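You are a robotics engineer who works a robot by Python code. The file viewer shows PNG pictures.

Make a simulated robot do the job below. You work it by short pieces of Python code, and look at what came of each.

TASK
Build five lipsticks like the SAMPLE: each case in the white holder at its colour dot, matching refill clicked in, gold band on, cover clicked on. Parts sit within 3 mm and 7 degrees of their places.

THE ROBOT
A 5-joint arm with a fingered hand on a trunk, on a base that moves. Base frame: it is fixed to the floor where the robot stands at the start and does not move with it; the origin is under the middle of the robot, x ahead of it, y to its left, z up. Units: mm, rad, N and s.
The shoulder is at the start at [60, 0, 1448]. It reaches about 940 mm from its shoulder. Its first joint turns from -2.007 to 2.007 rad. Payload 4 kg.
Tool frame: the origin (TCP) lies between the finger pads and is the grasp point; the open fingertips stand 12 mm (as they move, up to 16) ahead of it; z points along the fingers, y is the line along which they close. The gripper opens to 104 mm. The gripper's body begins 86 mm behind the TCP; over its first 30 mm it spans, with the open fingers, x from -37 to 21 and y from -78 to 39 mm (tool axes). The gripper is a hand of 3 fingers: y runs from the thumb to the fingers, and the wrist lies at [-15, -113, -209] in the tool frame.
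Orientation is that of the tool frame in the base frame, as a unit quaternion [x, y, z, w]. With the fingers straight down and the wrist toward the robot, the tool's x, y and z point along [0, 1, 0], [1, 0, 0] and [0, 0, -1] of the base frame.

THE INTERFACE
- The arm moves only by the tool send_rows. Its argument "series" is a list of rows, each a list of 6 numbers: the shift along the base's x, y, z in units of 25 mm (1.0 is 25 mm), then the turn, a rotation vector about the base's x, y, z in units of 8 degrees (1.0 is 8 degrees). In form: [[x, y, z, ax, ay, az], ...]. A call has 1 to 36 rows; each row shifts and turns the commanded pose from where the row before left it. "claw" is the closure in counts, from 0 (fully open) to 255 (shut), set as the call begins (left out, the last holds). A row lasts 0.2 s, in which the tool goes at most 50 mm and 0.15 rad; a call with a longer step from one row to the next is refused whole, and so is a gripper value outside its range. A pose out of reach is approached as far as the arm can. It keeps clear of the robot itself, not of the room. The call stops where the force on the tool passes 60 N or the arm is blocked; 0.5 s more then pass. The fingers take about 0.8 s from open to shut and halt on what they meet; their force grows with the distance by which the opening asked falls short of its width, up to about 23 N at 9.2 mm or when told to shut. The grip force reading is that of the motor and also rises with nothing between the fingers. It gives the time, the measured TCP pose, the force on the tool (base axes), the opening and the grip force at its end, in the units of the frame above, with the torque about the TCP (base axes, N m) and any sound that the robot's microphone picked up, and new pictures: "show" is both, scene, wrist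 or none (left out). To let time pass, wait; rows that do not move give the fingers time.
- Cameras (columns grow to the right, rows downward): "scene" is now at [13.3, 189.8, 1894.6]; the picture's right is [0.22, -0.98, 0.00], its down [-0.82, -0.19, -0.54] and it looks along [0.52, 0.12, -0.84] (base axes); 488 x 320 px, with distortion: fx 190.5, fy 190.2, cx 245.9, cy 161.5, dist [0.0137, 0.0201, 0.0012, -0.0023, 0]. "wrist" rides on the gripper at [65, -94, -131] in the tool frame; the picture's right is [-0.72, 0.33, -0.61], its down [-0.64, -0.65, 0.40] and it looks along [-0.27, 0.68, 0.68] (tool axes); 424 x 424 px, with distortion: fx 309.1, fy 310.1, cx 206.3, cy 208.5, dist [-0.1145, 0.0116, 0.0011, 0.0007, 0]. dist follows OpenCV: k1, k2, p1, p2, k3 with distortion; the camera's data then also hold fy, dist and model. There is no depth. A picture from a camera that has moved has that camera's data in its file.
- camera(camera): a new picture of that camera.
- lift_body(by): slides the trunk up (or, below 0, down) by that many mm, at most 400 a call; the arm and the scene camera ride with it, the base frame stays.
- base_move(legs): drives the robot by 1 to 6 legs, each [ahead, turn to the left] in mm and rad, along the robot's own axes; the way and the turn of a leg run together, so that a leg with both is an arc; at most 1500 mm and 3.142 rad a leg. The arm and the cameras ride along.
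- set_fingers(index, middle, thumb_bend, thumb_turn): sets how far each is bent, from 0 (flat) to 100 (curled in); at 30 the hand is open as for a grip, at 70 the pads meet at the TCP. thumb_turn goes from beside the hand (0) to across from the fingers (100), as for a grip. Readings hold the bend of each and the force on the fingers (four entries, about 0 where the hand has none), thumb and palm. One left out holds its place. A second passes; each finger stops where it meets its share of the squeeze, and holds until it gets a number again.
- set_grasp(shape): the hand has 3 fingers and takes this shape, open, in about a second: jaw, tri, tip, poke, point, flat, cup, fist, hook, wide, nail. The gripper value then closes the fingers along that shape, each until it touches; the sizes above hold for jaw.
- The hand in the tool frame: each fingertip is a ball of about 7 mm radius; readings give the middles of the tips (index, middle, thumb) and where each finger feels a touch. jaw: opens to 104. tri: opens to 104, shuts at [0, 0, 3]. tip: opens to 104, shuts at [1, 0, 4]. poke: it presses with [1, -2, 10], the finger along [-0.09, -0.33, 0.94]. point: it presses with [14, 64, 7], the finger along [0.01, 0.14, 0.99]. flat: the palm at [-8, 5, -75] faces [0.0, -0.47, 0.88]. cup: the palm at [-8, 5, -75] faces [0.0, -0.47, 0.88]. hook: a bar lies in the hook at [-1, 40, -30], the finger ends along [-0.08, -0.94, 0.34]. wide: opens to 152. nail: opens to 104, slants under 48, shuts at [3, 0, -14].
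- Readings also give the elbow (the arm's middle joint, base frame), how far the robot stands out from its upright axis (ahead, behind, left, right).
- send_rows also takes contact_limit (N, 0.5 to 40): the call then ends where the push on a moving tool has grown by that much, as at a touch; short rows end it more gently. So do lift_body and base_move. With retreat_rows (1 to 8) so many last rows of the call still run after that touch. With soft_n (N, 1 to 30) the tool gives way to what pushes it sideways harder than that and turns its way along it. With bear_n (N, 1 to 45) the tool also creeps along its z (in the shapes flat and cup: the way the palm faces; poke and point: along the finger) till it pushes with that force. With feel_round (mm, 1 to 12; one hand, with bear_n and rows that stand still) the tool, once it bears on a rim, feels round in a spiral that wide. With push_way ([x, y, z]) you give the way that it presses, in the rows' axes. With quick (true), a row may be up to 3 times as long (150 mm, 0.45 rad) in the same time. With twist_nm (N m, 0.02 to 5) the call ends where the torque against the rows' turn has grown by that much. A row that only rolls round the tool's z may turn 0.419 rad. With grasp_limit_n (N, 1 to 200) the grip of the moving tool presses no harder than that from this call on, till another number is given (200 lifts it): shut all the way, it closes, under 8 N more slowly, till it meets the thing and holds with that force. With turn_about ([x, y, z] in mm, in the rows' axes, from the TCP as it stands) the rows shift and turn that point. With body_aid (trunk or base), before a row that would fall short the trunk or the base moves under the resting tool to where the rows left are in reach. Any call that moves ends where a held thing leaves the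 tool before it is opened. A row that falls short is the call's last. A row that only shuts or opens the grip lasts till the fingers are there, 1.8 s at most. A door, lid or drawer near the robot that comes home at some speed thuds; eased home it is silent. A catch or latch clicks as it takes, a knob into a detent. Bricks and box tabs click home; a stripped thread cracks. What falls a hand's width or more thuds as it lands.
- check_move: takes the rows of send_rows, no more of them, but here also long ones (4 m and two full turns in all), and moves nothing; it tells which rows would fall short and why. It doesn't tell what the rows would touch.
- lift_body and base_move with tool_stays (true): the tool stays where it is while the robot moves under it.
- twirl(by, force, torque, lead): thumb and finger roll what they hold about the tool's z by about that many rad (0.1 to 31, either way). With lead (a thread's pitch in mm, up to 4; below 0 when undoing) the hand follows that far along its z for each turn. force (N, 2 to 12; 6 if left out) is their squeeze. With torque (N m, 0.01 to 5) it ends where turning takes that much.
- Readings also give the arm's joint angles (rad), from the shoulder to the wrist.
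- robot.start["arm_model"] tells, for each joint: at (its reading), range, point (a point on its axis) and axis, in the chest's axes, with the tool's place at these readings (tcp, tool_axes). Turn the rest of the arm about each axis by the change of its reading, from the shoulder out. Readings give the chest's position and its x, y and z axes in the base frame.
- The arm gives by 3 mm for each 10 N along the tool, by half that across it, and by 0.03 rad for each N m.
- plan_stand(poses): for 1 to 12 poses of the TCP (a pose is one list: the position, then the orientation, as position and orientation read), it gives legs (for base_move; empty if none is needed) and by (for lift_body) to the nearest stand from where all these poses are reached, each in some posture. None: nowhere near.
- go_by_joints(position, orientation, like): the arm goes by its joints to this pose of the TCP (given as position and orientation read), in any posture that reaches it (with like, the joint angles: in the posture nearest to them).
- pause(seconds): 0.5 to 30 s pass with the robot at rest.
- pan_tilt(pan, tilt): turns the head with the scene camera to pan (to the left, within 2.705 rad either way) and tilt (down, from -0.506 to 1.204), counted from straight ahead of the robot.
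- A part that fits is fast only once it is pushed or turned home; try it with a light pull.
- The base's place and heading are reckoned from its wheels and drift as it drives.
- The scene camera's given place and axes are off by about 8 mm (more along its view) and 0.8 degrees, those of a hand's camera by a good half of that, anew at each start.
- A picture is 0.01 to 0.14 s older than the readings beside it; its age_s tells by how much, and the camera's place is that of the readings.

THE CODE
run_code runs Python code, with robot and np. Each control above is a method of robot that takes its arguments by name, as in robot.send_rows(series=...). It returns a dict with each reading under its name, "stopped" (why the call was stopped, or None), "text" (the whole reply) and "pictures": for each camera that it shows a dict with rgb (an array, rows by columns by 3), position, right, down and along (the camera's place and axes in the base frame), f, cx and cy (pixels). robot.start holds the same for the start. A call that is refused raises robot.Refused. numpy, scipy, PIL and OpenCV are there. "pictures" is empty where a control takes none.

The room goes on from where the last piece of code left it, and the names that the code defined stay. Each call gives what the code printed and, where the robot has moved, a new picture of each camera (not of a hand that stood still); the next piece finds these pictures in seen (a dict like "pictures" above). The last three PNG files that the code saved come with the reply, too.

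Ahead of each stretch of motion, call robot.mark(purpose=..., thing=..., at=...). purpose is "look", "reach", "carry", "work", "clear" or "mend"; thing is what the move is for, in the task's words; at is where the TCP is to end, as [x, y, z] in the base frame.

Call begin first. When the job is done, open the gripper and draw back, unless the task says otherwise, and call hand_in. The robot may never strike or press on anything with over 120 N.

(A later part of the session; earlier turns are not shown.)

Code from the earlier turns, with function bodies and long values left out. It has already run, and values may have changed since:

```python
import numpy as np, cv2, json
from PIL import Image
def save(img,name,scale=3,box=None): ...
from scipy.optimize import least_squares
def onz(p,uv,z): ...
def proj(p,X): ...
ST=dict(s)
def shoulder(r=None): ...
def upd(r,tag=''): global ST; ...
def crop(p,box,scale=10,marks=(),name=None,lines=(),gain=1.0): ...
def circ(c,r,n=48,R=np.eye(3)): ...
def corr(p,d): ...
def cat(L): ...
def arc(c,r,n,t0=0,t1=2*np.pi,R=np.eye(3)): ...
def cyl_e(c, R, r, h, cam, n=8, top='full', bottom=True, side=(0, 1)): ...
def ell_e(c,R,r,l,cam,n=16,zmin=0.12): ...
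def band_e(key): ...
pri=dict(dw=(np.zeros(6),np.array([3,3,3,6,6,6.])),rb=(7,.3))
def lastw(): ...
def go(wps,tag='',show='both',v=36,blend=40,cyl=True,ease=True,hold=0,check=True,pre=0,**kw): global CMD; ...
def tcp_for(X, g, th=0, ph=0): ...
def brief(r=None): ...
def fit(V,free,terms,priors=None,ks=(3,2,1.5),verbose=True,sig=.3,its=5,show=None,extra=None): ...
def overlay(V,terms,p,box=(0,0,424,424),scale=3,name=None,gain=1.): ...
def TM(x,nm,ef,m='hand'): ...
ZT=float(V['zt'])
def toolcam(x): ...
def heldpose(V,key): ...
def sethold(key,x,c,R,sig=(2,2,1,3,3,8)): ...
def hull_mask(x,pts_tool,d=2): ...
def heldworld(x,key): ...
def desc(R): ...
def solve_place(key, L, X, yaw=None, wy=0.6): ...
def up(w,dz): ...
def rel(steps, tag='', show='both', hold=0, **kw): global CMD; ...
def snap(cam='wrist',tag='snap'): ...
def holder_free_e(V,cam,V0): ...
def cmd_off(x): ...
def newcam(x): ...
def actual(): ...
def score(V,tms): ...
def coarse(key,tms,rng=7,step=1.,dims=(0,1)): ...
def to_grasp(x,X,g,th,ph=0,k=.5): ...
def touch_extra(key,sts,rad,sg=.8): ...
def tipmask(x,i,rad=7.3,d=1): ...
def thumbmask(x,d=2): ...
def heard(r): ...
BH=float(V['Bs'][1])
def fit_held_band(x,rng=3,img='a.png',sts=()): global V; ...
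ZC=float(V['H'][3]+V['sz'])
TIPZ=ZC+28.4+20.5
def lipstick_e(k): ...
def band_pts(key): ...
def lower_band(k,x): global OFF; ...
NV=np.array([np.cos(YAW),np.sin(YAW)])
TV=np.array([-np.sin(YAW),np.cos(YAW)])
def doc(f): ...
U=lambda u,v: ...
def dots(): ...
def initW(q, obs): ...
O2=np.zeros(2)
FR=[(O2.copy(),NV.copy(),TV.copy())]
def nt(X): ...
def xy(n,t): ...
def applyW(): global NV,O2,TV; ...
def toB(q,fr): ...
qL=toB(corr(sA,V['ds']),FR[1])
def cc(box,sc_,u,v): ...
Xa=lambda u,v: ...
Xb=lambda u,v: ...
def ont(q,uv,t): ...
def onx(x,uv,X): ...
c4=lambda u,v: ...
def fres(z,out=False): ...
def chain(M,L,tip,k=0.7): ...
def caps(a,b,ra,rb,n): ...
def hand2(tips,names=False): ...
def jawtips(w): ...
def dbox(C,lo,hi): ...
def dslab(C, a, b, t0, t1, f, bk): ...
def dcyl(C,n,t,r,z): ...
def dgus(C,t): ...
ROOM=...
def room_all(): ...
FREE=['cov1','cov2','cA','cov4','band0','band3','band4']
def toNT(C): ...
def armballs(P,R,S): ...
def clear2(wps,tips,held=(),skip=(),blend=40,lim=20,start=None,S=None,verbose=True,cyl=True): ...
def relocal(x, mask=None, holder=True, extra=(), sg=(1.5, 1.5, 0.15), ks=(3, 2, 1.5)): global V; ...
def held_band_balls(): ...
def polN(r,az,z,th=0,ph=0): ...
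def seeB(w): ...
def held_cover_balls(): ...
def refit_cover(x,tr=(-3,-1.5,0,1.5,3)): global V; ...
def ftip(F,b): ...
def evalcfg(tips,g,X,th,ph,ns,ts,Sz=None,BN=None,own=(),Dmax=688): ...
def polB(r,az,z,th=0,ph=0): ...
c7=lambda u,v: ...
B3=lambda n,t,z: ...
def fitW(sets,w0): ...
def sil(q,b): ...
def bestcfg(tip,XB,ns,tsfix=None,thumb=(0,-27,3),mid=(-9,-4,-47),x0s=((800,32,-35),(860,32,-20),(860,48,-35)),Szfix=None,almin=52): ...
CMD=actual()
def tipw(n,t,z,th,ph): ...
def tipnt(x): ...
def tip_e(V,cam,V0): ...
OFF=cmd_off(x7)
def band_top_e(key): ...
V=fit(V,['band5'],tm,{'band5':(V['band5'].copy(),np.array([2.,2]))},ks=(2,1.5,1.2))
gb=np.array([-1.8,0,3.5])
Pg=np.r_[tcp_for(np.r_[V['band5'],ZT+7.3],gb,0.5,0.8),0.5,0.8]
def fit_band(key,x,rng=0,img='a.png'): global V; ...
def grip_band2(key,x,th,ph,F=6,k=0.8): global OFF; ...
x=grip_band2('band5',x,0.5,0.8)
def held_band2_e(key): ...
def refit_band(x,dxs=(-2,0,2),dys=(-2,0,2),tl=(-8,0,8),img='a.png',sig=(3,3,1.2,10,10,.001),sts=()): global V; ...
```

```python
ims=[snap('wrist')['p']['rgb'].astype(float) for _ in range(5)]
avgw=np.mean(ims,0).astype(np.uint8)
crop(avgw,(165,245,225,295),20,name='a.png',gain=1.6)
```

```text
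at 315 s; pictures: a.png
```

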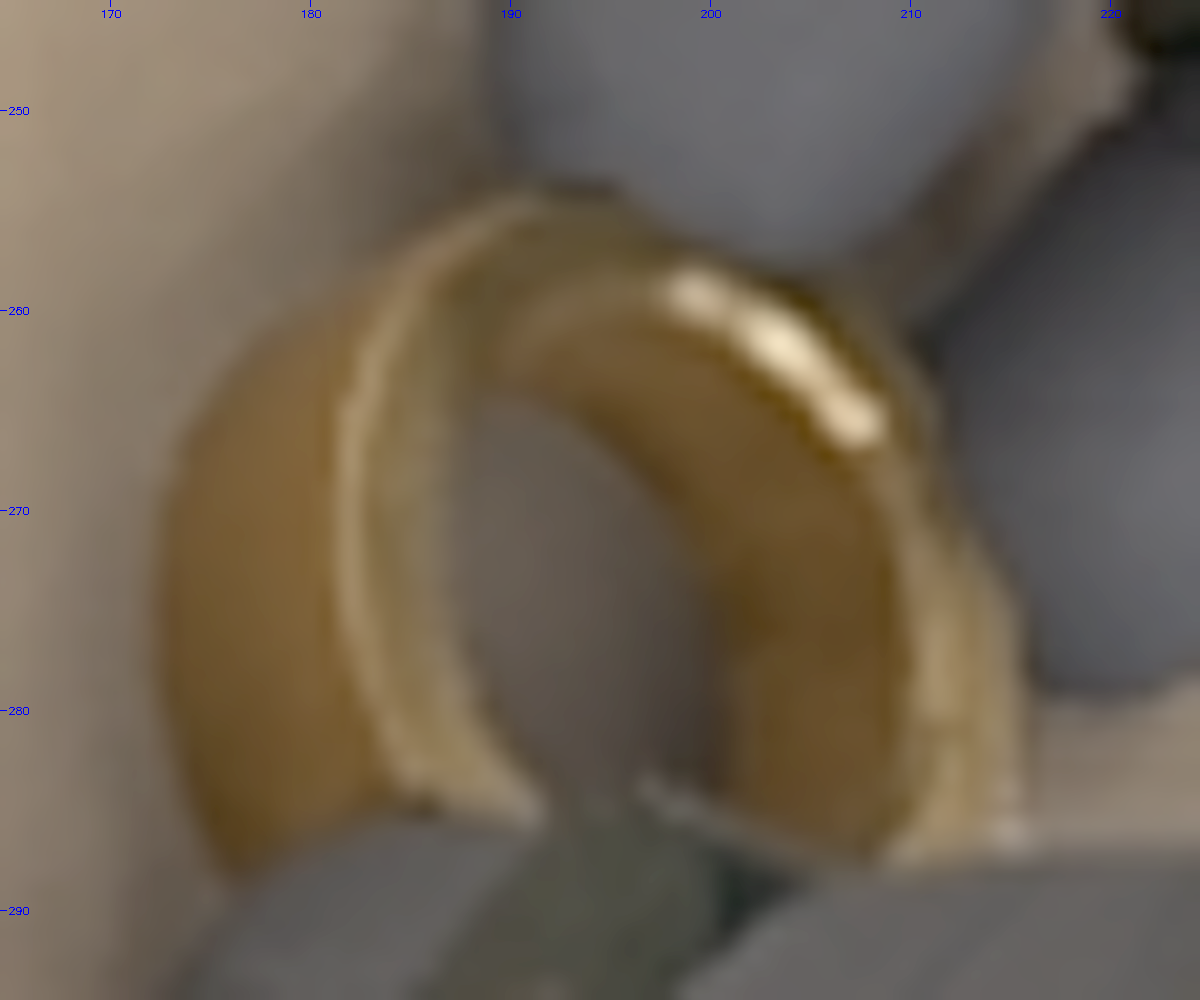

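```python
def handfit_band(x,box,sc_,P_,h0=None,h=9.1,img='a.png',zs=0.8):
    q=toolcam(x)(V); ro,_,ri=V['Bs']; h0=pri['h'][0] if h0 is None else h0
    def curves(z):
        U_={'h':np.r_[z,0]}; c,R=heldpose(U_,'h')
        return {'ot':proj(q,circ(c,ro,360,R)),'it':proj(q,circ(c,ri,360,R)),'ob':proj(q,circ(c-R[:,2]*h,ro,360,R)),'ib':proj(q,circ(c-R[:,2]*h,ri,360,R))}
    def f(z):
        C=curves(z); e=[]
        for k,pts in P_.items():
            for u in pts:
                u=cc(box,sc_,*u); d=C[k]-u; j=np.linalg.norm(d,axis=1).argmin(); t=C[k][(j+1)%359]-C[k][(j-1)%359]; t/=np.linalg.norm(t); e.append((d[j,0]*t[1]-d[j,1]*t[0])/0.4)
        return np.r_[e,(z-h0[:5])/[3,3,zs,15,15]]
    o=least_squares(f,h0[:5],diff_step=None,x_scale=[1,1,1,5,5]); J=o.jac; print(o.x.round(2),np.sqrt(np.diag(np.linalg.inv(J.T@J))).round(2),'rms',np.sqrt((o.fun[:-5]**2).mean()).round(2)*0.4)
    crop(x['p'],(165,245,225,295),18,lines=[c[::6] for c in curves(o.x).values()],name=img,gain=1.5)
    return np.r_[o.x,0]
P_={'ob':[(165,500),(155,600),(165,720),(195,820),(205,405)],'it':[(465,420),(445,540),(465,660),(510,760),(905,600),(915,700),(905,790),(610,305)],'ib':[(560,410),(650,480),(705,570),(735,720)],'ot':[(1025,700),(1022,790),(1005,600),(490,205)]}
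h=handfit_band(x,(165,245),20,P_)
V['h']=h; c,R=heldworld(x,'h'); print(c.round(1),desc(R))
```

```text
[-1.11  0.24  3.94 -0.77  1.74] [0.27 0.43 0.6  0.79 0.89] rms 0.36400000000000005
[501.2 850.1 808.8] lean(x,y) [-0.8 -1.7] yaw 0.0
at 315 s; pictures: a.png
```

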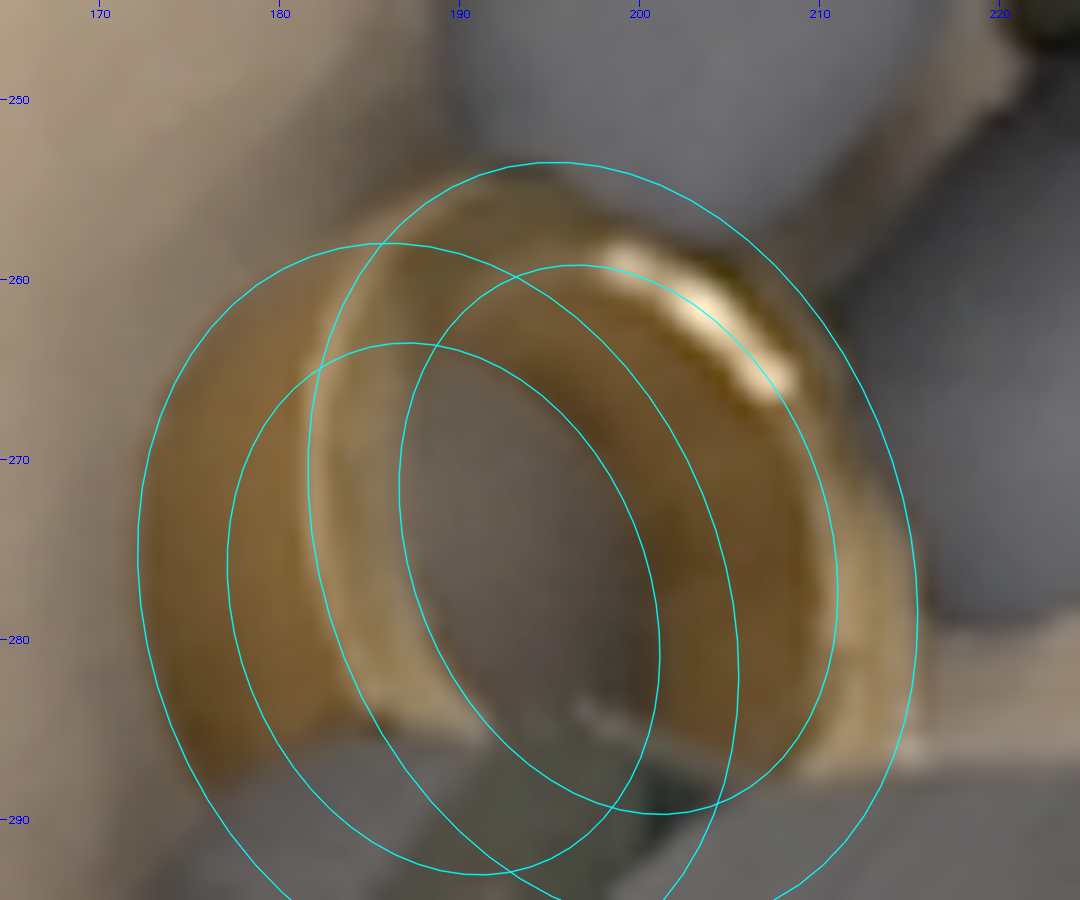

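```python
FREE.remove('band5'); pri['h']=(V['h'].copy(),np.array([2,2,.8,5,5,.001])); x_g=x
robot.mark(purpose='carry',thing='gold band onto the pink lipstick',at=np.r_[V['s_pink'][:2],853].round(1).tolist())
w1=up(CMD,45); w2=np.r_[B3(815,590,960),CMD[3:]]
clear2([w1,w2],ST['fingertips'],held=held_band_balls(),blend=25,skip=('bench',),lim=30)
go([w1,w2],'lift_band5',v=28,blend=25)
x=newcam(lastw()); print(ST['fingertips'],ST['finger forces'])
Image.fromarray(np.hstack([crop(x_['p'],(165,245,225,295),10,gain=1.5) for x_ in (x_g,x)])).save('a.png')
```

```text
clearance {'wall': (21.5, 'middle'), 'applic': (17.3, 'held'), 'blackpan': (20.0, 'thumb')}
t 316.9 P [465.0, 860.1, 958.9] th,ph [0.5 0.6] yaw 0.3 F [-0.4, 0.0, 0.2] M [-0.03, -0.01, 0.03] w 17.7 gf 6.2 stop None
    ['touch: [[5.6, 10.6, 3.8], [-9.0, 9.2, 4.3], [0.3, -12.1, 2.5]]']
   cam-derived [465.  860.  958.9   0.5   0.7] minus cmd [ 0.9 -1.3 -1.1  0.  -0.1]
[[6.1, 15.9, 3.3], [-11.0, 12.8, 3.4], [-1.4, -16.8, 2.8]] [3.5, 2.5, 0.0, 0.1, 5.6, 0.0]
at 317 s; pictures: scene, wrist, a.png
```

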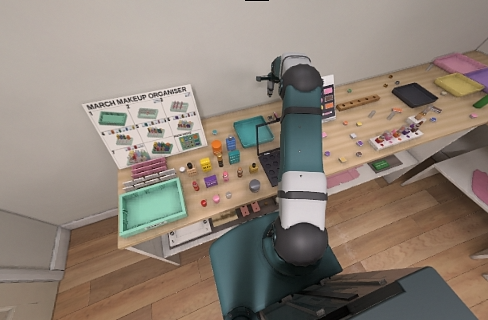

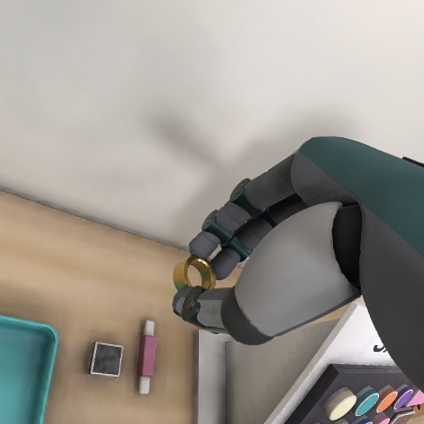

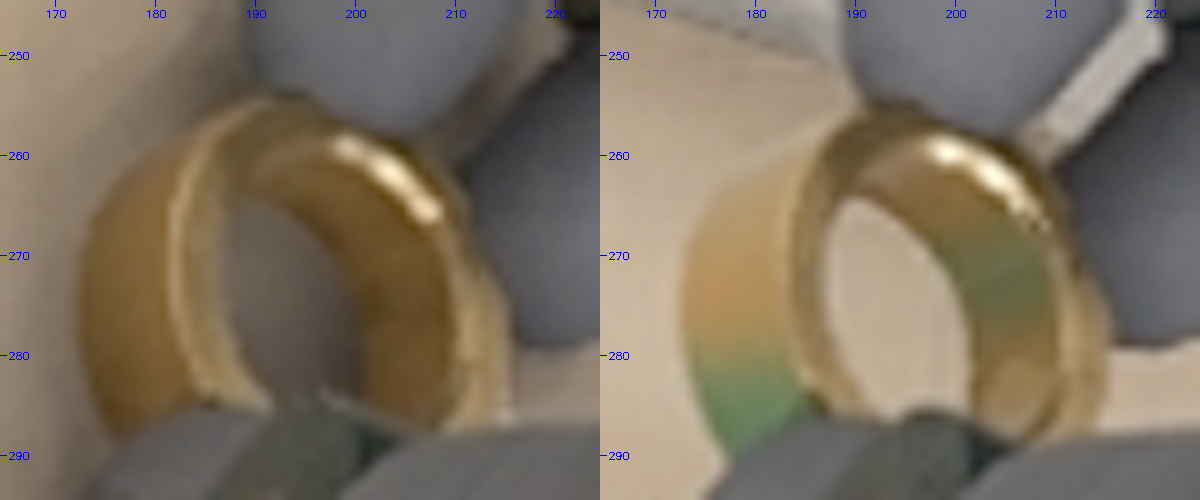

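```python
def trunk(by,tag):
    global CMD
    z0=ST['chest position'][2]
    r=upd(robot.lift_body(by=by),tag); brief(); CMD=CMD.copy(); CMD[2]+=by; print('   chest',r['chest position'],r['stopped']); return r
trunk(60,'trunk3')
azN=np.degrees(np.arctan2(NV[1],NV[0]))
wT=polN(455,42,1030,*CMD[3:]); w1=polN(700,-12,1040,*CMD[3:]); w2=polN(560,15,1040,*CMD[3:])
b=clear2([w1,w2,wT],ST['fingertips'],held=held_band_balls(),blend=60,lim=45)
assert min(v[0] for v in b.values())>20
go([w1,w2,wT],'travel',v=40,blend=60)
x=newcam(lastw()); print(ST['fingertips'],ST['finger forces'])
Image.fromarray(np.hstack([crop(x_['p'],(165,245,225,295),10,gain=1.5) for x_ in (x_g,x)])).save('a.png')
```

```text
t 318.2 P [464.5, 860.6, 1019.1] th,ph [0.5 0.6] yaw 0.3 F [-0.6, 0.0, 0.0] M [0.04, 0.02, 0.0] w 17.7 gf 6.4 stop None
    ['touch: [[5.3, 10.4, 2.9], [-9.2, 8.0, 4.2], [-0.3, -12.0, 3.2]]']
   chest [-338.7, 807.7, 1217.3] None
   clearance {}
t 322.7 P [-97.9, 1245.9, 1028.9] th,ph [0.4 0.8] yaw 63.3 F [-0.5, 0.9, -0.4] M [-0.01, -0.05, 0.03] w 18.7 gf 5.4 stop None
    ['touch: [[4.9, 10.3, 3.3], [-8.5, 8.2, 3.0], [0.9, -11.3, 3.0]]']
   cam-derived [ -97.8 1245.2 1028.5    0.4    0.8] minus cmd [ 0.1 -1.6 -1.5 -0.1  0. ]
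[[6.1, 15.9, 3.3], [-11.3, 12.5, 2.6], [0.1, -17.0, 2.4]] [3.4, 2.6, 0.0, 0.0, 5.5, 0.0]
at 323 s; pictures: scene, wrist, a.png
```

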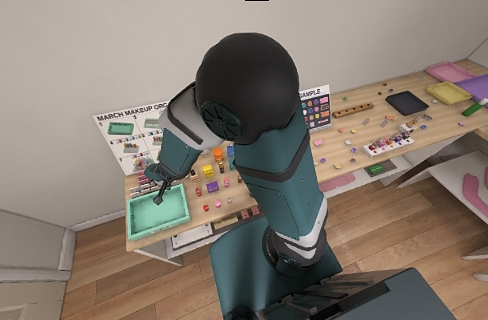

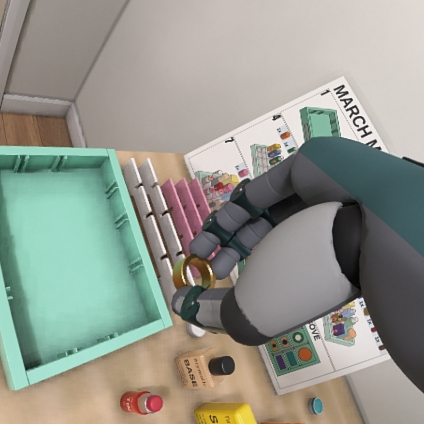

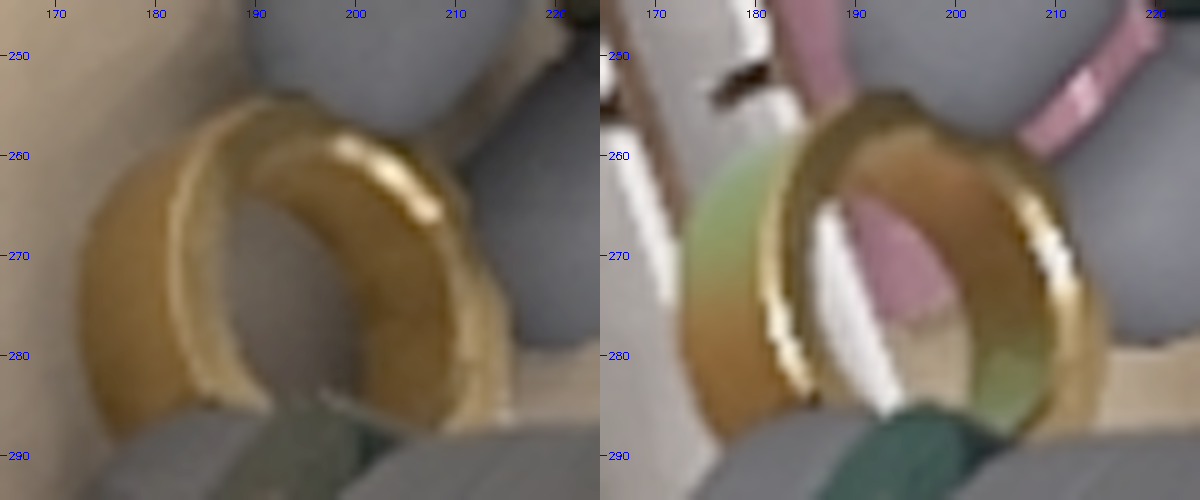

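```python
r=upd(robot.base_move(legs=[[-40,0],[-110,float(np.radians(-89.5))],[1205,0],[0,float(np.radians(90))]]),'drive_right'); brief(); print(r['stopped'],r['fingertips'],r['finger forces'])
print('base',nt(ST['robot x, y, heading']),'heading',np.degrees(ST['robot x, y, heading'][2]-np.arctan2(NV[1],NV[0])))
sC=r['pictures']['scene']; save(sC['rgb'],'a.png',3)
xr=newcam(snap('wrist')); save(xr['p']['rgb'],'b.png',2)
```

```text
t 337.1 P [326.0, 157.2, 1028.6] th,ph [0.4 0.8] yaw 62.8 F [-0.1, -0.5, 0.7] M [-0.03, -0.01, -0.03] w 16.7 gf 5.6 stop None
    ['touch: [[5.3, 11.1, 4.3], [-8.4, 8.6, 2.5], [0.2, -10.8, 3.4]]']
None [[6.5, 15.2, 3.6], [-11.0, 12.4, 3.7], [0.1, -17.0, 2.4]] [2.8, 2.2, 0.1, 0.1, 4.8, 0.0]
base [   0.  -292.8] heading -1.1720144400627317
at 337 s; pictures: scene, wrist, a.png, b.png
```

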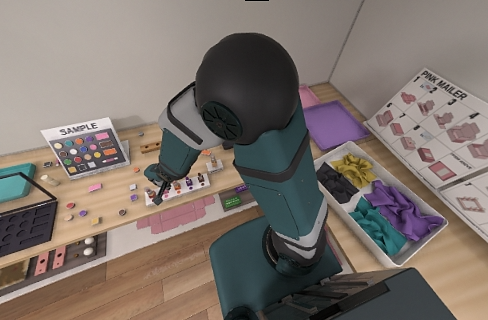

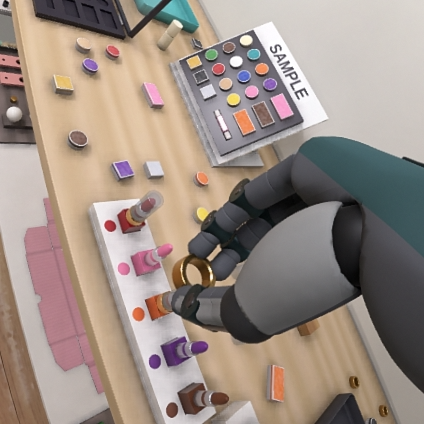

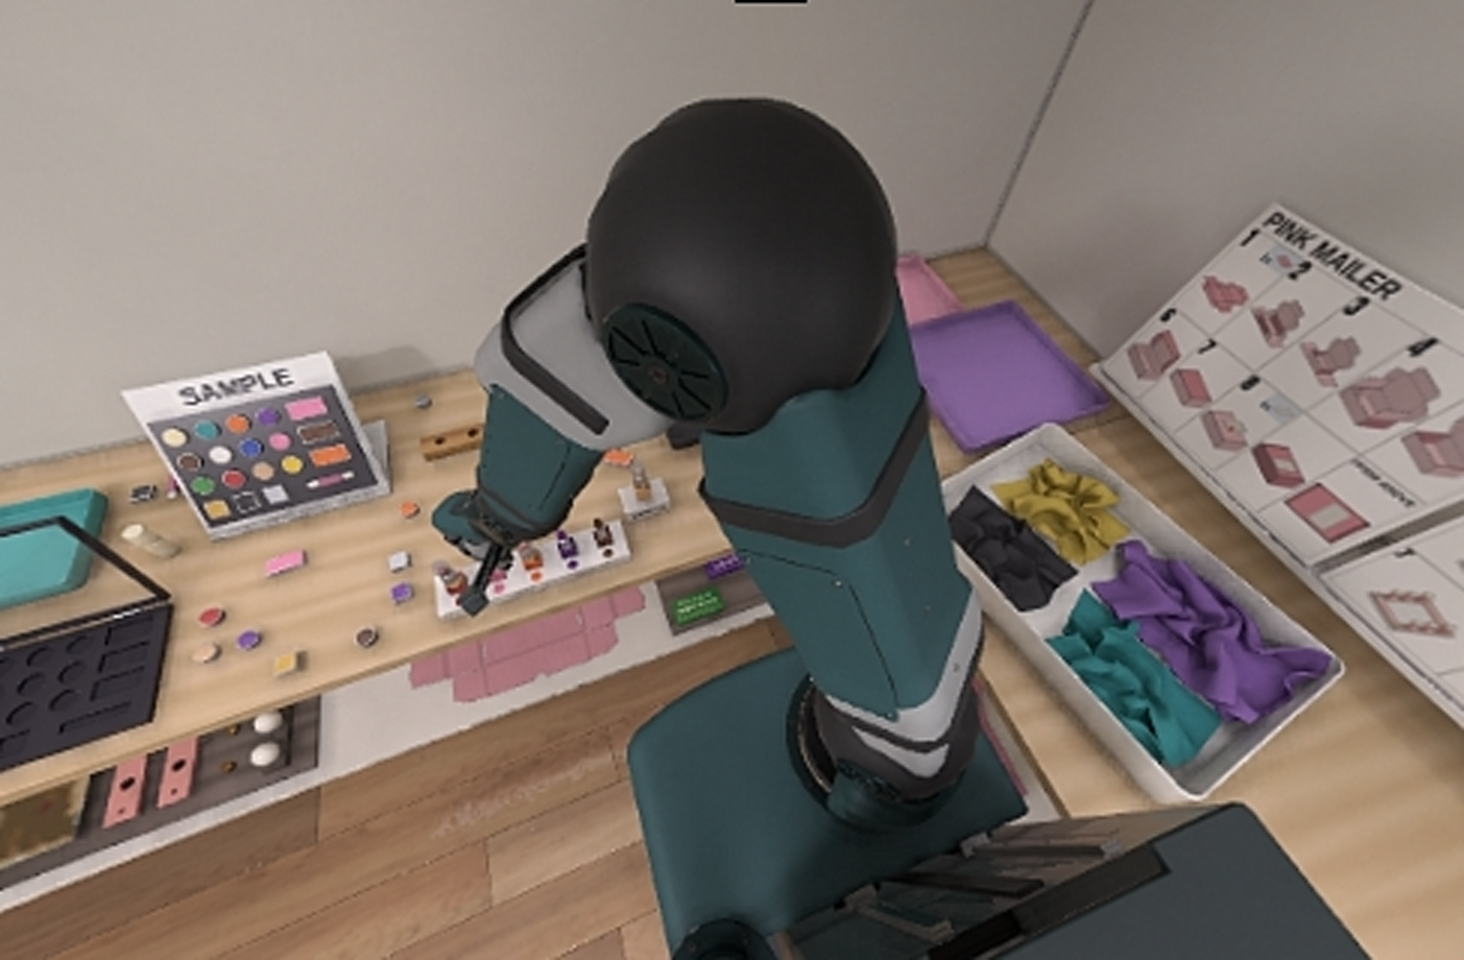

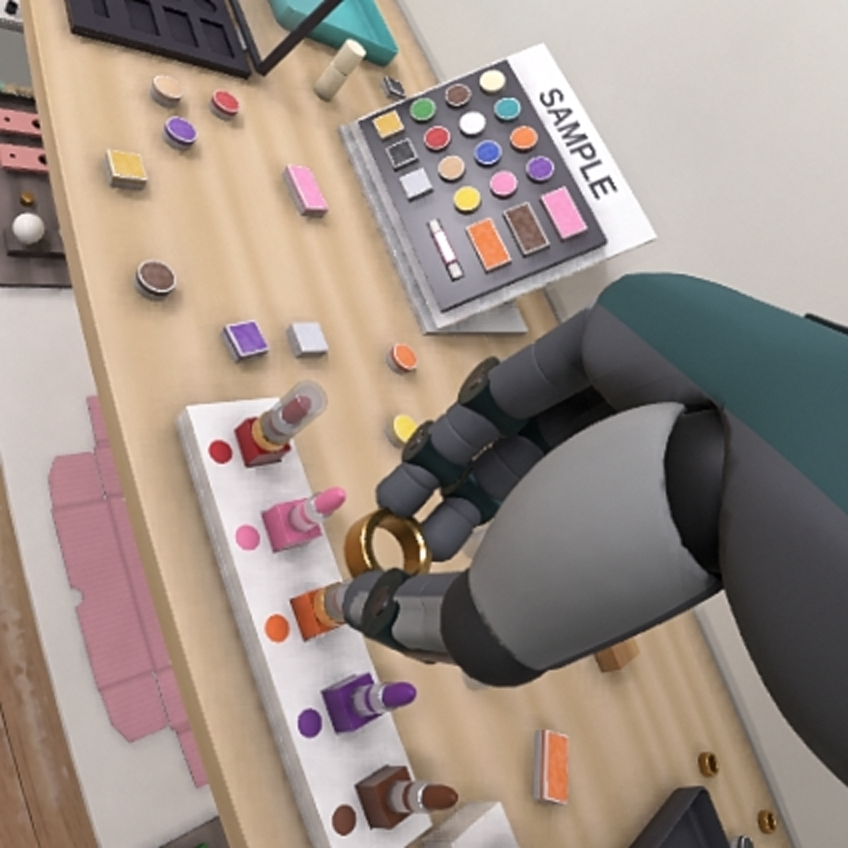

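```python
D_=dots(); h2=lambda u,v:(u/2-.25,v/2-.25)
V['W']=initW(xr['cf'](V),[(D_['red'],h2(220,452)),(D_['pink'],h2(247,537)),(D_['orange'],h2(277,628)),(D_['purple'],h2(310,722)),(D_['brown'],h2(343,820))]); print(V['W'])
applyW(); FR.append((O2.copy(),NV.copy(),TV.copy()))
hm=hull_mask(xr,band_pts('h'),d=2)
relocal(xr,hm,sg=(3,3,.5))
def where(): print('base',nt(ST['robot x, y, heading']),'shoulder',nt(shoulder()),round(shoulder()[2]),'heading',round(np.degrees(ST['robot x, y, heading'][2]-np.arctan2(NV[1],NV[0])),1))
where()
qr=toB(xr['cf'](V),FR[-1])
print('band3',onz(qr,np.array(h2(708,763)),805).round(1),'band4',onz(qr,np.array(h2(767,822)),805).round(1),'pan',onz(qr,np.array(h2(745,842)),808).round(1))
print('from left stand: band3',onz(qL,np.array([432.3,148.4]),805).round(1),'band4',onz(qL,np.array([446,138.8]),805).round(1),'pan',onz(qL,np.array([451.5,148.7]),807).round(1))
qC=toB(corr(sC,V['ds']),FR[-1]); print('side table edge',onz(qC,U(985,690),800).round(),onz(qC,U(1060,812),800).round())
overlay(V,[TM(xr,'H',holder_free_e)],xr['p'],(70,180,260,424),4,'a.png')
```

```text
[77.76793325  7.70616092 -0.31336829]
W [-0.3  -0.27  0.02] +- [0.66 0.68 0.08]
e97 [-0.08  0.91  0.17  0.19  0.02 -0.21] +- [0.46 0.5  0.44 1.1  1.08 1.11]
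H:123/0.11
base [ -72.3 -270.8] shoulder [  -9.2 -275.1] 1217 heading -0.9
band3 [ 799.  -265.5  805. ] band4 [ 865.6 -370.1  805. ] pan [ 802.3 -352.9  808. ]
from left stand: band3 [ 800.5 -264.6  805. ] band4 [ 866.3 -366.7  805. ] pan [ 797.9 -357.3  807. ]
side table edge [   8. -551.  800.] [-153. -553.  800.]
at 337 s; pictures: a.png
```

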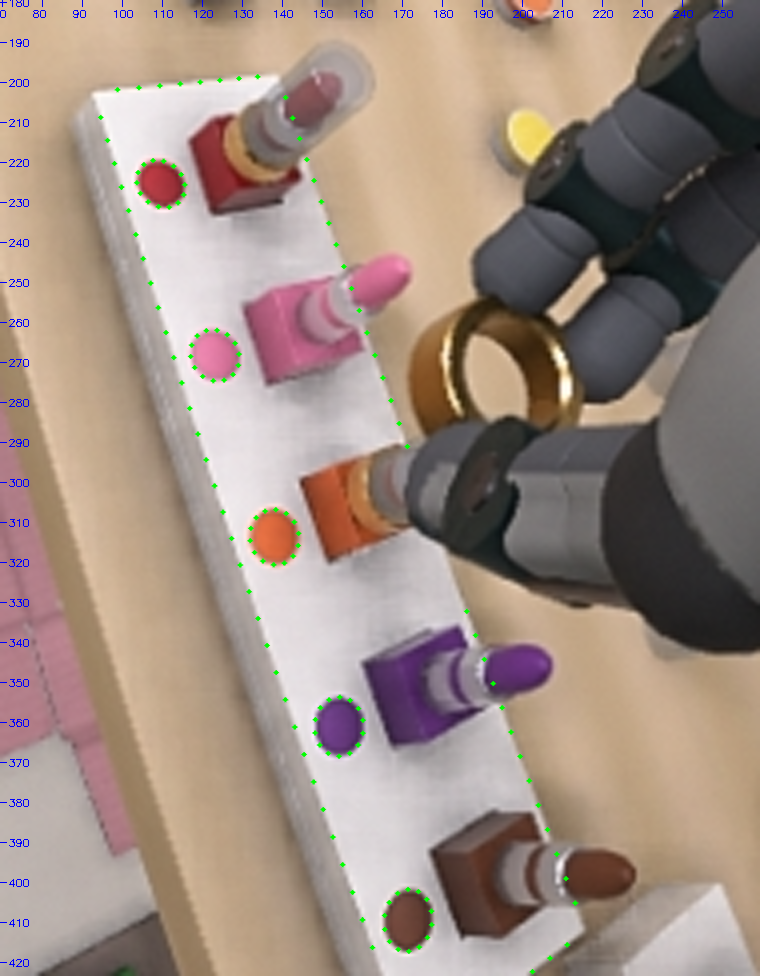

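```python
CMD=actual(); azN=np.degrees(np.arctan2(NV[1],NV[0]))
V['band3']=xy(799.5,-265); V['band4']=xy(866,-369)
ROOM['darkpan']=lambda C:dcyl(C,800,-355,13.5,810)
def held_band3_e(key):
    def f(V,cam,V0):
        c,R=heldpose(V,key); ro,h,ri=V['Bs']; d=R.T@(cam-c); a=np.arctan2(d[1],d[0]); b=np.arccos(ro/np.hypot(d[0],d[1]))
        return cat([cyl_e(c,R,ro,h,cam,18,top='far',side=None),arc(c,ri,14,a-1.2,a+1.2,R),arc(c-R[:,2]*h,ri,14,a+np.pi-0.95,a+np.pi+0.95,R)])
    return f
def band_fit3(x,img='a.png',sig=(1.5,1.5,.6,5,5,.001),ks=(2,1.5,1.2)):
    global V
    m=thumbmask(x,1)|tipmask(x,0,8.3,1)|tipmask(x,1,8.3,1)
    ht=[('held',x['p'],toolcam(x),held_band3_e('h'),m)]
    pr=dict(pri); pr['h']=(V['h'].copy(),np.array(sig))
    V=fit(V,['h'],ht,pr,ks=ks); c,R=heldworld(x,'h'); print('   held top',c.round(1),desc(R))
    if img: overlay(V,ht,x['p'],(160,240,235,300),12,img,gain=1.2)
    return ht
band_fit3(xr)
T=solve_place('h',BH,np.r_[V['s_pink'][:2],TIPZ+3]); Tt=solve_place('h',BH,np.r_[V['s_pink'][:2],ZC])
clear2([up(T,35),T],ST['fingertips'],held=held_band_balls(),blend=30,skip=('bench',),lim=25)
clear2([Tt],jawtips(36),start=T,skip=('bench',),lim=25)
```

```text
h [-0.6   0.59  4.18 -1.57 -0.88 -0.  ] +- [0.21 0.33 0.47 0.53 0.51 0.  ]
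held:30/0.07
   held top [ 326.2  157.7 1023.9] lean(x,y) [-1.5 -1. ] yaw 63.0
   plan [392.6 238.6 905.2] [ 1.3 -0.8] lean(x,y) [ 0. -0.] yaw 59.4
   plan [392.6 238.6 853.3] [ 1.3 -0.8] lean(x,y) [ 0. -0.] yaw 59.4
   clearance {'stick_pink': (4.3, 'held')}
   clearance {'holder': (21.1, 'middletip'), 'case_orange': (23.0, 'thumbtip'), 'stick_orange': (20.7, 'thumb'), 'case_pink': (6.4, 'indextip'), 'stick_pink': (10.2, 'thumbtip'), 'case_red': (20.1, 'indextip'), 'stick_red': (18.8, 'index')}
at 337 s; pictures: a.png
```

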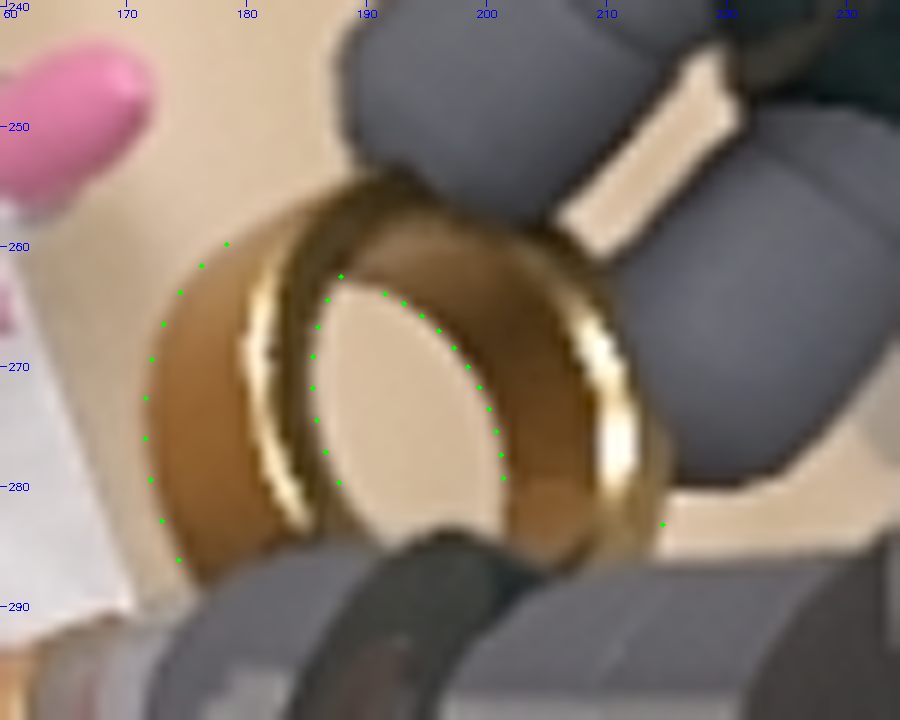

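```python
robot.mark(purpose='carry',thing='gold band onto the pink lipstick',at=Tt[:3].round(1).tolist())
go([up(T,35),T],'over_b_pink',v=28,blend=30,hold=1)
def over_stick_band2(k):
    global V
    x=newcam(lastw()); ht=band_fit3(x,img=None,sig=(.7,.7,.4,2,2,.001))
    hm=hull_mask(x,band_pts('h'),d=1); relocal(x,hm,sg=(.5,.5,.06))
    tm=[TM(x,'stick',lipstick_e(k),x['m']|hm)]; pr=dict(pri); pr['s_'+k]=(V['s_'+k].copy(),np.array([.7,.7,2.]))
    V=fit(V,['s_'+k],tm,pr,ks=(2.5,1.5,1.2))
    c,R=heldworld(x,'h'); d=c-R[:,2]*BH/2-np.r_[V['s_'+k][:2],ZC+BH/2]; print('   band-axis',d.round(2),desc(R))
    overlay(V,ht+tm,x['p'],(110,235,240,335),8,'a.png'); return x,d
x,d=over_stick_band2('pink')
```

```text
t 339.0 P [394.6, 239.5, 906.0] th,ph [ 1.  -0.6] yaw 59.3 F [1.2, -0.2, 0.2] M [-0.02, -0.03, -0.02] w 16.7 gf 6.0 stop None
    ['touch: [[6.0, 11.4, 5.1], [-8.1, 9.0, 2.2], [0.4, -10.8, 2.7]]']
   cam-derived [393.6 239.8 905.5   1.1  -0.5] minus cmd [ 1.   1.2  0.4 -0.1  0.2]
h [-0.55  0.71  4.17 -1.69 -2.01 -0.  ] +- [0.15 0.24 0.33 0.5  0.49 0.  ]
held:30/0.06
   held top [394.3 240.1 901.4] lean(x,y) [-1.3  0.3] yaw 59.5
W [ 0.59  0.25 -0.02] +- [0.37 0.39 0.05]
e98 [-0.42  1.81 -1.29 -0.49  0.33 -2.5 ] +- [0.32 0.37 0.29 0.93 0.6  0.75]
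H:81/0.09 rack:17/0.11
s_pink [393.42 238.65  21.6 ] +- [0.06 0.04 0.29]
stick@98:67/0.18
   band-axis [ 0.38  1.19 52.2 ] lean(x,y) [-1.3  0.3] yaw 59.5
at 339 s; pictures: scene, wrist, a.png
```

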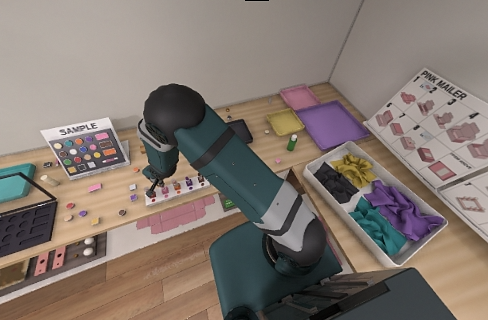

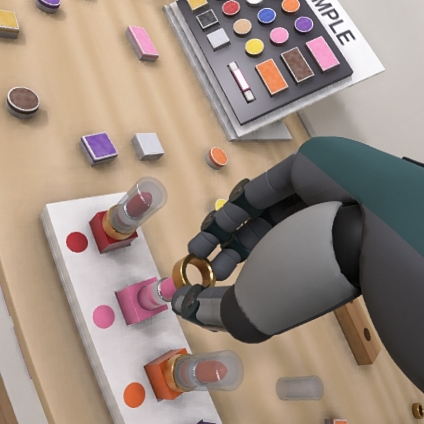

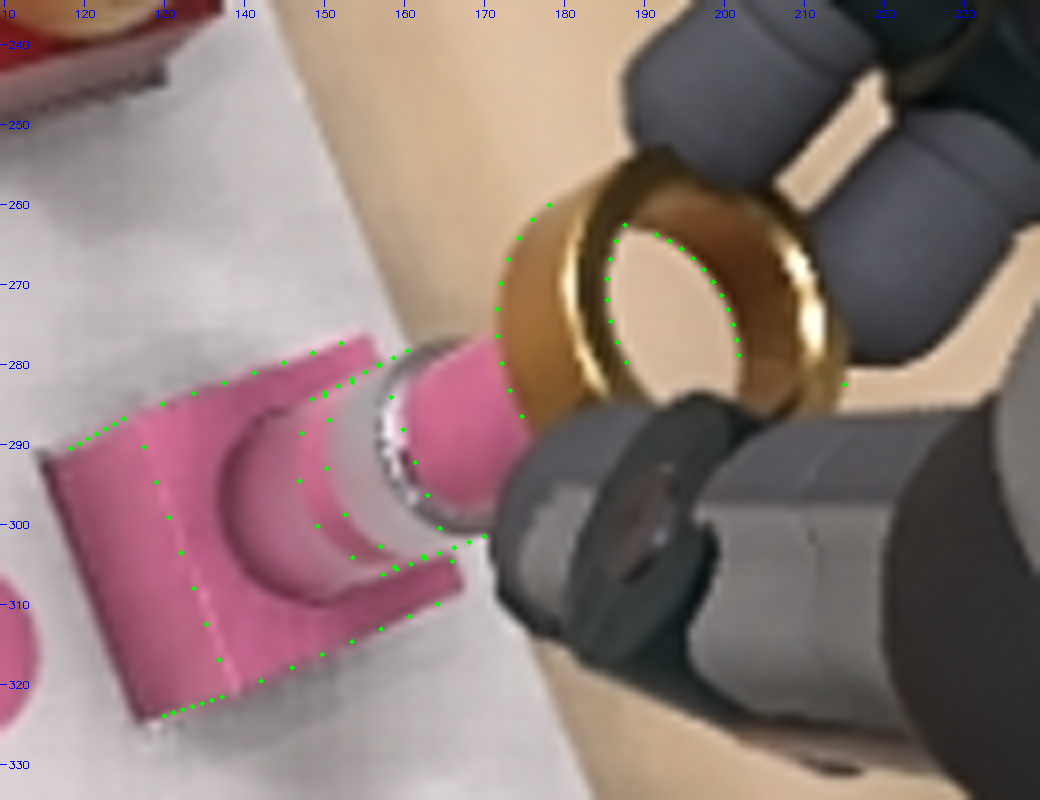

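```python
x=lower_band('pink',x)
```

```text
plan [392.8 238.3 898.2] [ 2.4 -0.9] lean(x,y) [ 0. -0.] yaw 57.7
t 341.1 P [394.3, 237.6, 880.1] th,ph [ 2.5 -1.2] yaw 57.2 F [-0.5, -0.2, 0.2] M [-0.01, -0.01, -0.01] w 14.8 gf 6.2 stop stopped in row 8: the force on the tool changed by as much as was asked; the commanded pose now lies on the row's line, as far along as the tool got
    ['touch: [[5.6, 11.3, 4.6], [-6.4, 8.5, 4.1], [0.5, -11.2, 3.0]]', "stopped in row 8: the force on the tool changed by as much as was asked; the commanded pose now lies on the row's line, as far along as the tool got"]
   ff [3.9, 2.2, 0.0, 0.1, 5.0, 0.0]
   cam-derived [392.9 238.1 879.7   2.5  -1.2] minus cmd [ 0.4  0.5 30.8 -0.1 -0. ]
   gap to case top (if no slip) 26.5 []
at 341 s; pictures: scene, wrist, a.png
```

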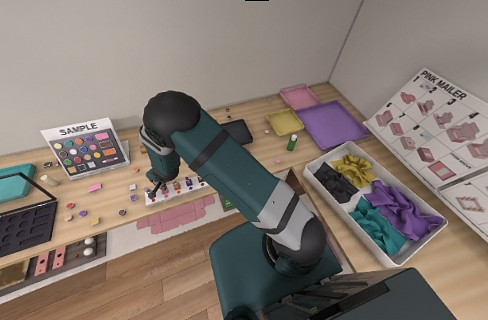

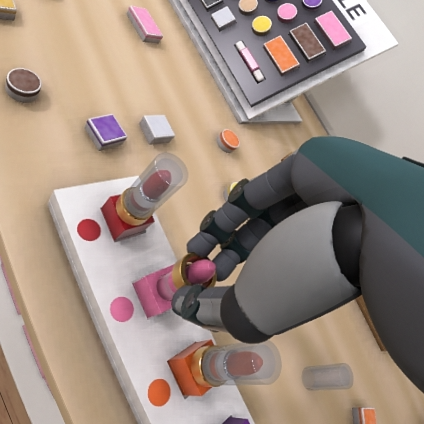

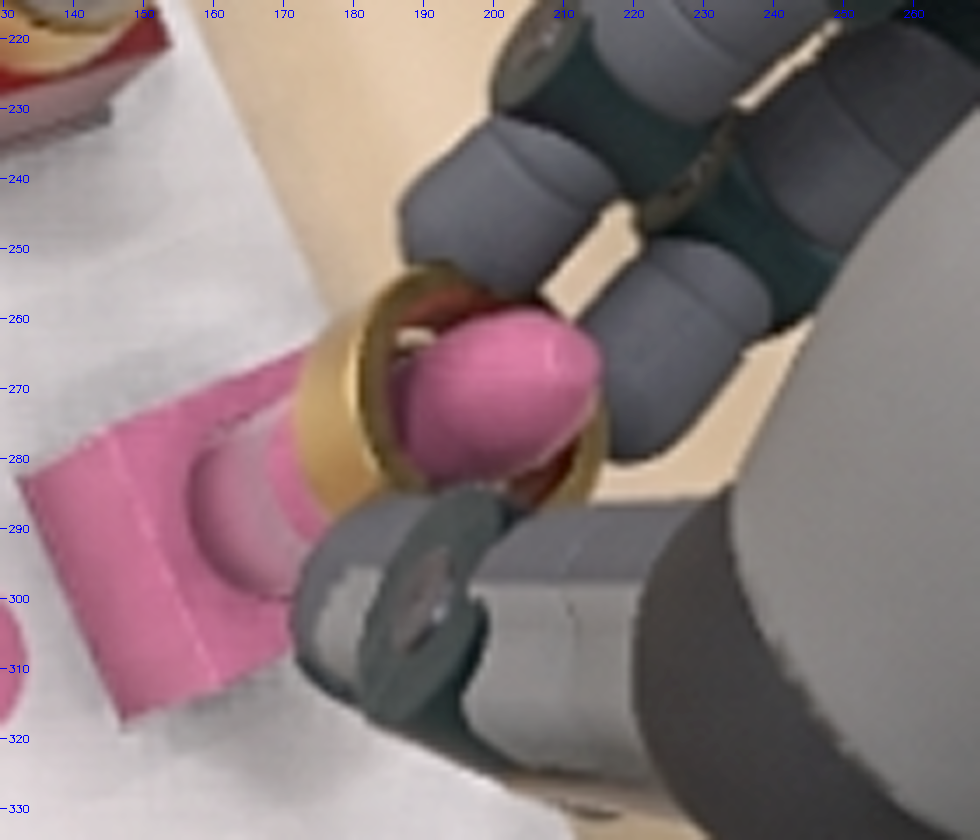

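```python
def continue_band(k,gap,limit=4):
    z0=actual()[2]-gap
    n=int(max(0,gap-6)//4); rest=gap-4*n
    r=rel([(0,0,-4)]*n+[(0,0,-rest/2),(0,0,-rest/2),(0,0,-1.5),(0,0,-1.5),(0,0,-1)],'on_b2'+k,contact_limit=limit)
    a=actual(); print('   gap',round(a[2]-z0,1),heard(r))
    if r['stopped']: CMD[2]=a[2]-0.8
    x=newcam(lastw()); crop(x['p'],(130,215,270,335),7,name='a.png',gain=1.2); return x
x=continue_band('pink',26.5)
```

```text
t 342.2 P [393.4, 238.5, 876.0] th,ph [ 2.5 -1.3] yaw 57.3 F [0.5, -0.1, 0.0] M [0.02, -0.04, 0.0] w 14.8 gf 6.2 stop stopped in row 3: the force on the tool changed by as much as was asked; the commanded pose now lies on the row's line, as far along as the tool got
    ['touch: [[5.8, 10.6, 4.6], [-6.8, 9.1, 4.8], [1.3, -11.4, 2.6]]', "stopped in row 3: the force on the tool changed by as much as was asked; the commanded pose now lies on the row's line, as far along as the tool got"]
   ff [4.2, 2.0, 0.1, 0.1, 4.8, 0.0]
   cam-derived [393.5 238.1 877.    2.5  -1.2] minus cmd [ 1.   0.5 28.3 -0.1 -0.1]
   gap 23.8 []
at 342 s; pictures: scene, wrist, a.png
```

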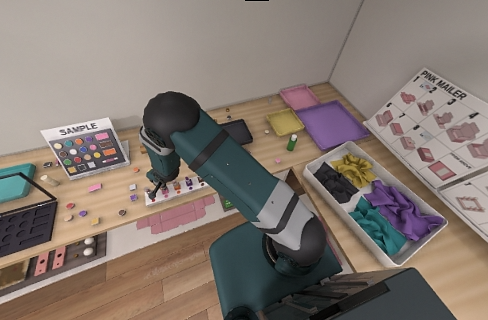

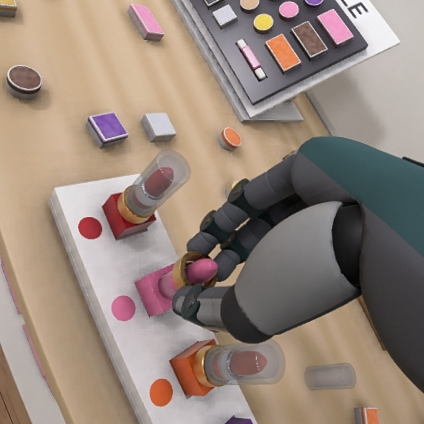

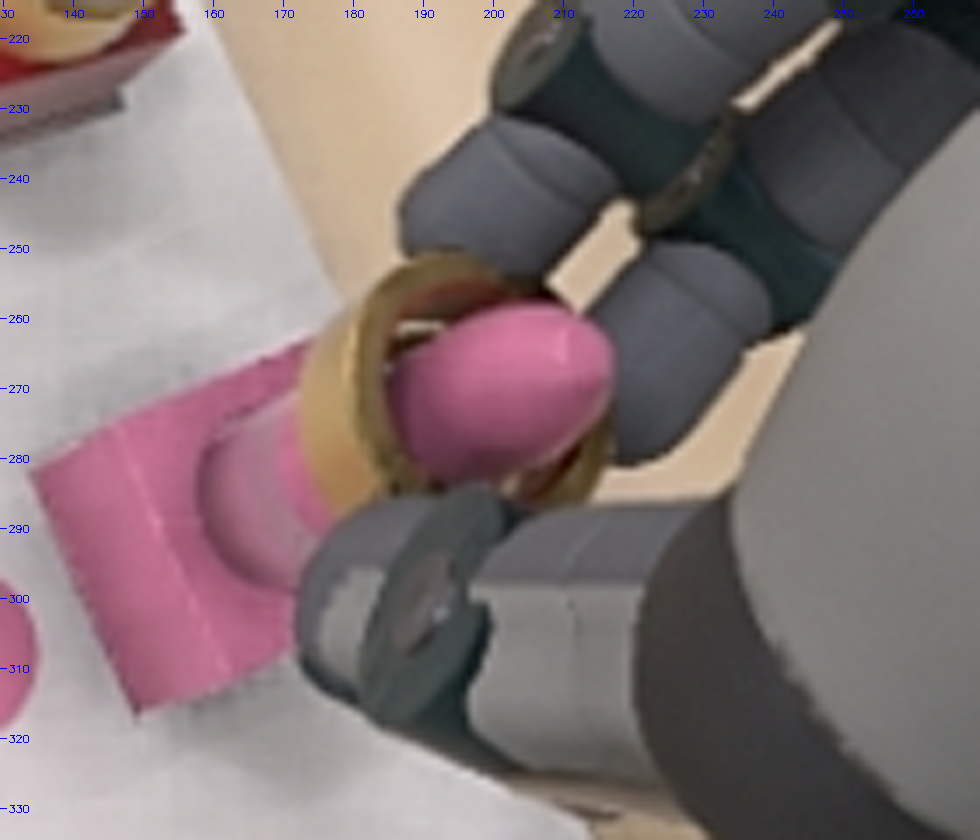

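```python
ims=[snap('wrist')['p']['rgb'].astype(float) for _ in range(5)]
avgw=np.mean(ims,0).astype(np.uint8)
crop(avgw,(152,243,222,303),18,name='a.png',gain=1.3)
```

```text
at 342 s; pictures: a.png
```

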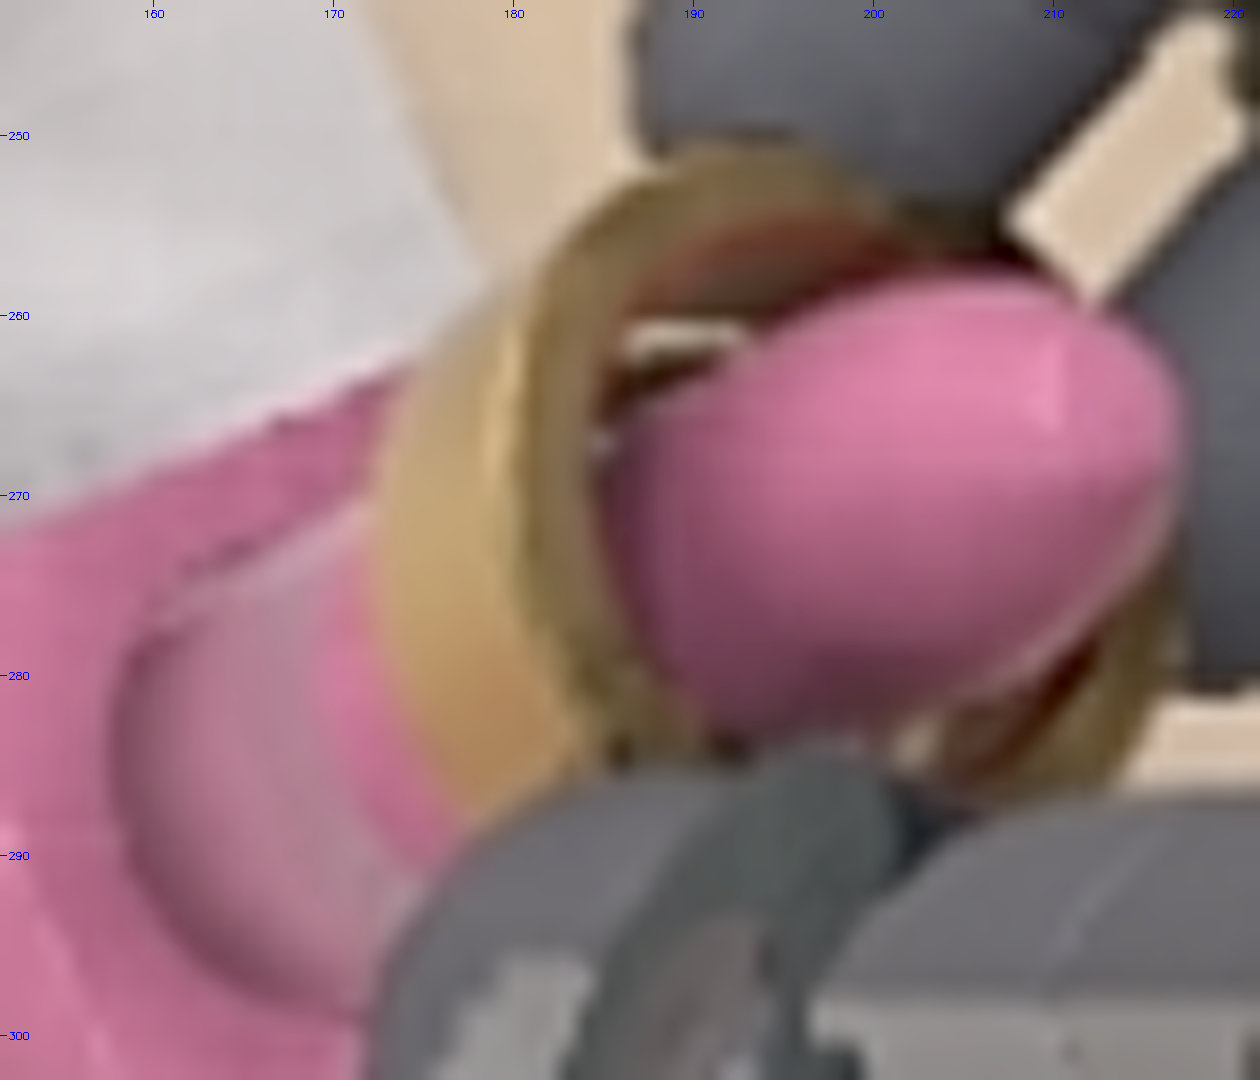

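```python
P_={'ob':[(372,480),(378,620),(410,730),(460,815),(400,390)],'it':[(600,380),(593,500),(625,610),(680,700),(700,245),(800,210),(1090,660),(1040,750)],'ot':[(640,185),(740,142),(565,240),(1180,620),(1160,715),(1120,780),(520,450),(530,590),(575,710)]}
h=handfit_band(x,(152,243),18,P_,h0=V['h'].copy(),zs=2.0,img='b.png')
V['h']=h; hm=hull_mask(x,band_pts('h'),d=1); relocal(x,hm,sg=(.3,.3,.04))
V['ax']=np.r_[V['s_pink'][:2],28.4]
def bullet_e(V,cam,V0): return ell_e(np.r_[V['ax'][:2],ZC+V['ax'][2]+V['Rs'][5]],np.eye(3),V['Rs'][3],V['Rs'][4],cam,n=24)
tm=[TM(x,'seat',lipstick_e('pink'),thumbmask(x)|hm)]; pr=dict(pri); pr['s_pink']=(V['s_pink'].copy(),np.array([1,1,2.])); s0=V['s_pink'].copy()
V=fit(V,['s_pink'],tm,pr,ks=(2.5,1.5,1.2))
tb=[TM(x,'bul',bullet_e,thumbmask(x))]; pr['ax']=(V['ax'].copy(),np.array([1.5,1.5,.2])); V=fit(V,['ax'],tb,pr,ks=(2.5,1.5,1.2))
c,R=heldworld(x,'h'); print('top',c.round(2),'bottom',(c-R[:,2]*BH).round(2),desc(R),'axis',V['s_pink'],V['ax'],'was',s0)
overlay(V,tm+tb,x['p'],(125,235,230,320),10,'a.png')
```

```text
[ 1.69 -0.55  0.22 -5.91 -5.01] [0.3  0.46 0.68 1.53 1.21] rms 0.6080000000000001
W [0.26 0.12 0.  ] +- [0.27 0.27 0.04]
e100 [-0.6   0.77 -0.47 -0.06 -0.49 -0.07] +- [0.28 0.3  0.22 1.   1.01 0.73]
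H:77/0.08
s_pink [393.44 238.75  23.76] +- [0.1  0.08 0.45]
seat@100:28/0.21
ax [392.23 237.9   28.42] +- [0.18 0.09 0.2 ]
bul@100:24/0.34
top [390.81 238.1  876.58] bottom [391.53 238.37 867.5 ] lean(x,y) [-4.5 -1.7] yaw 57.4 axis [393.44079523 238.74649077  23.75986999] [392.23493688 237.89856632  28.42      ] was [393.68769812 238.76412321  21.59757247]
at 342 s; pictures: b.png, a.png
```

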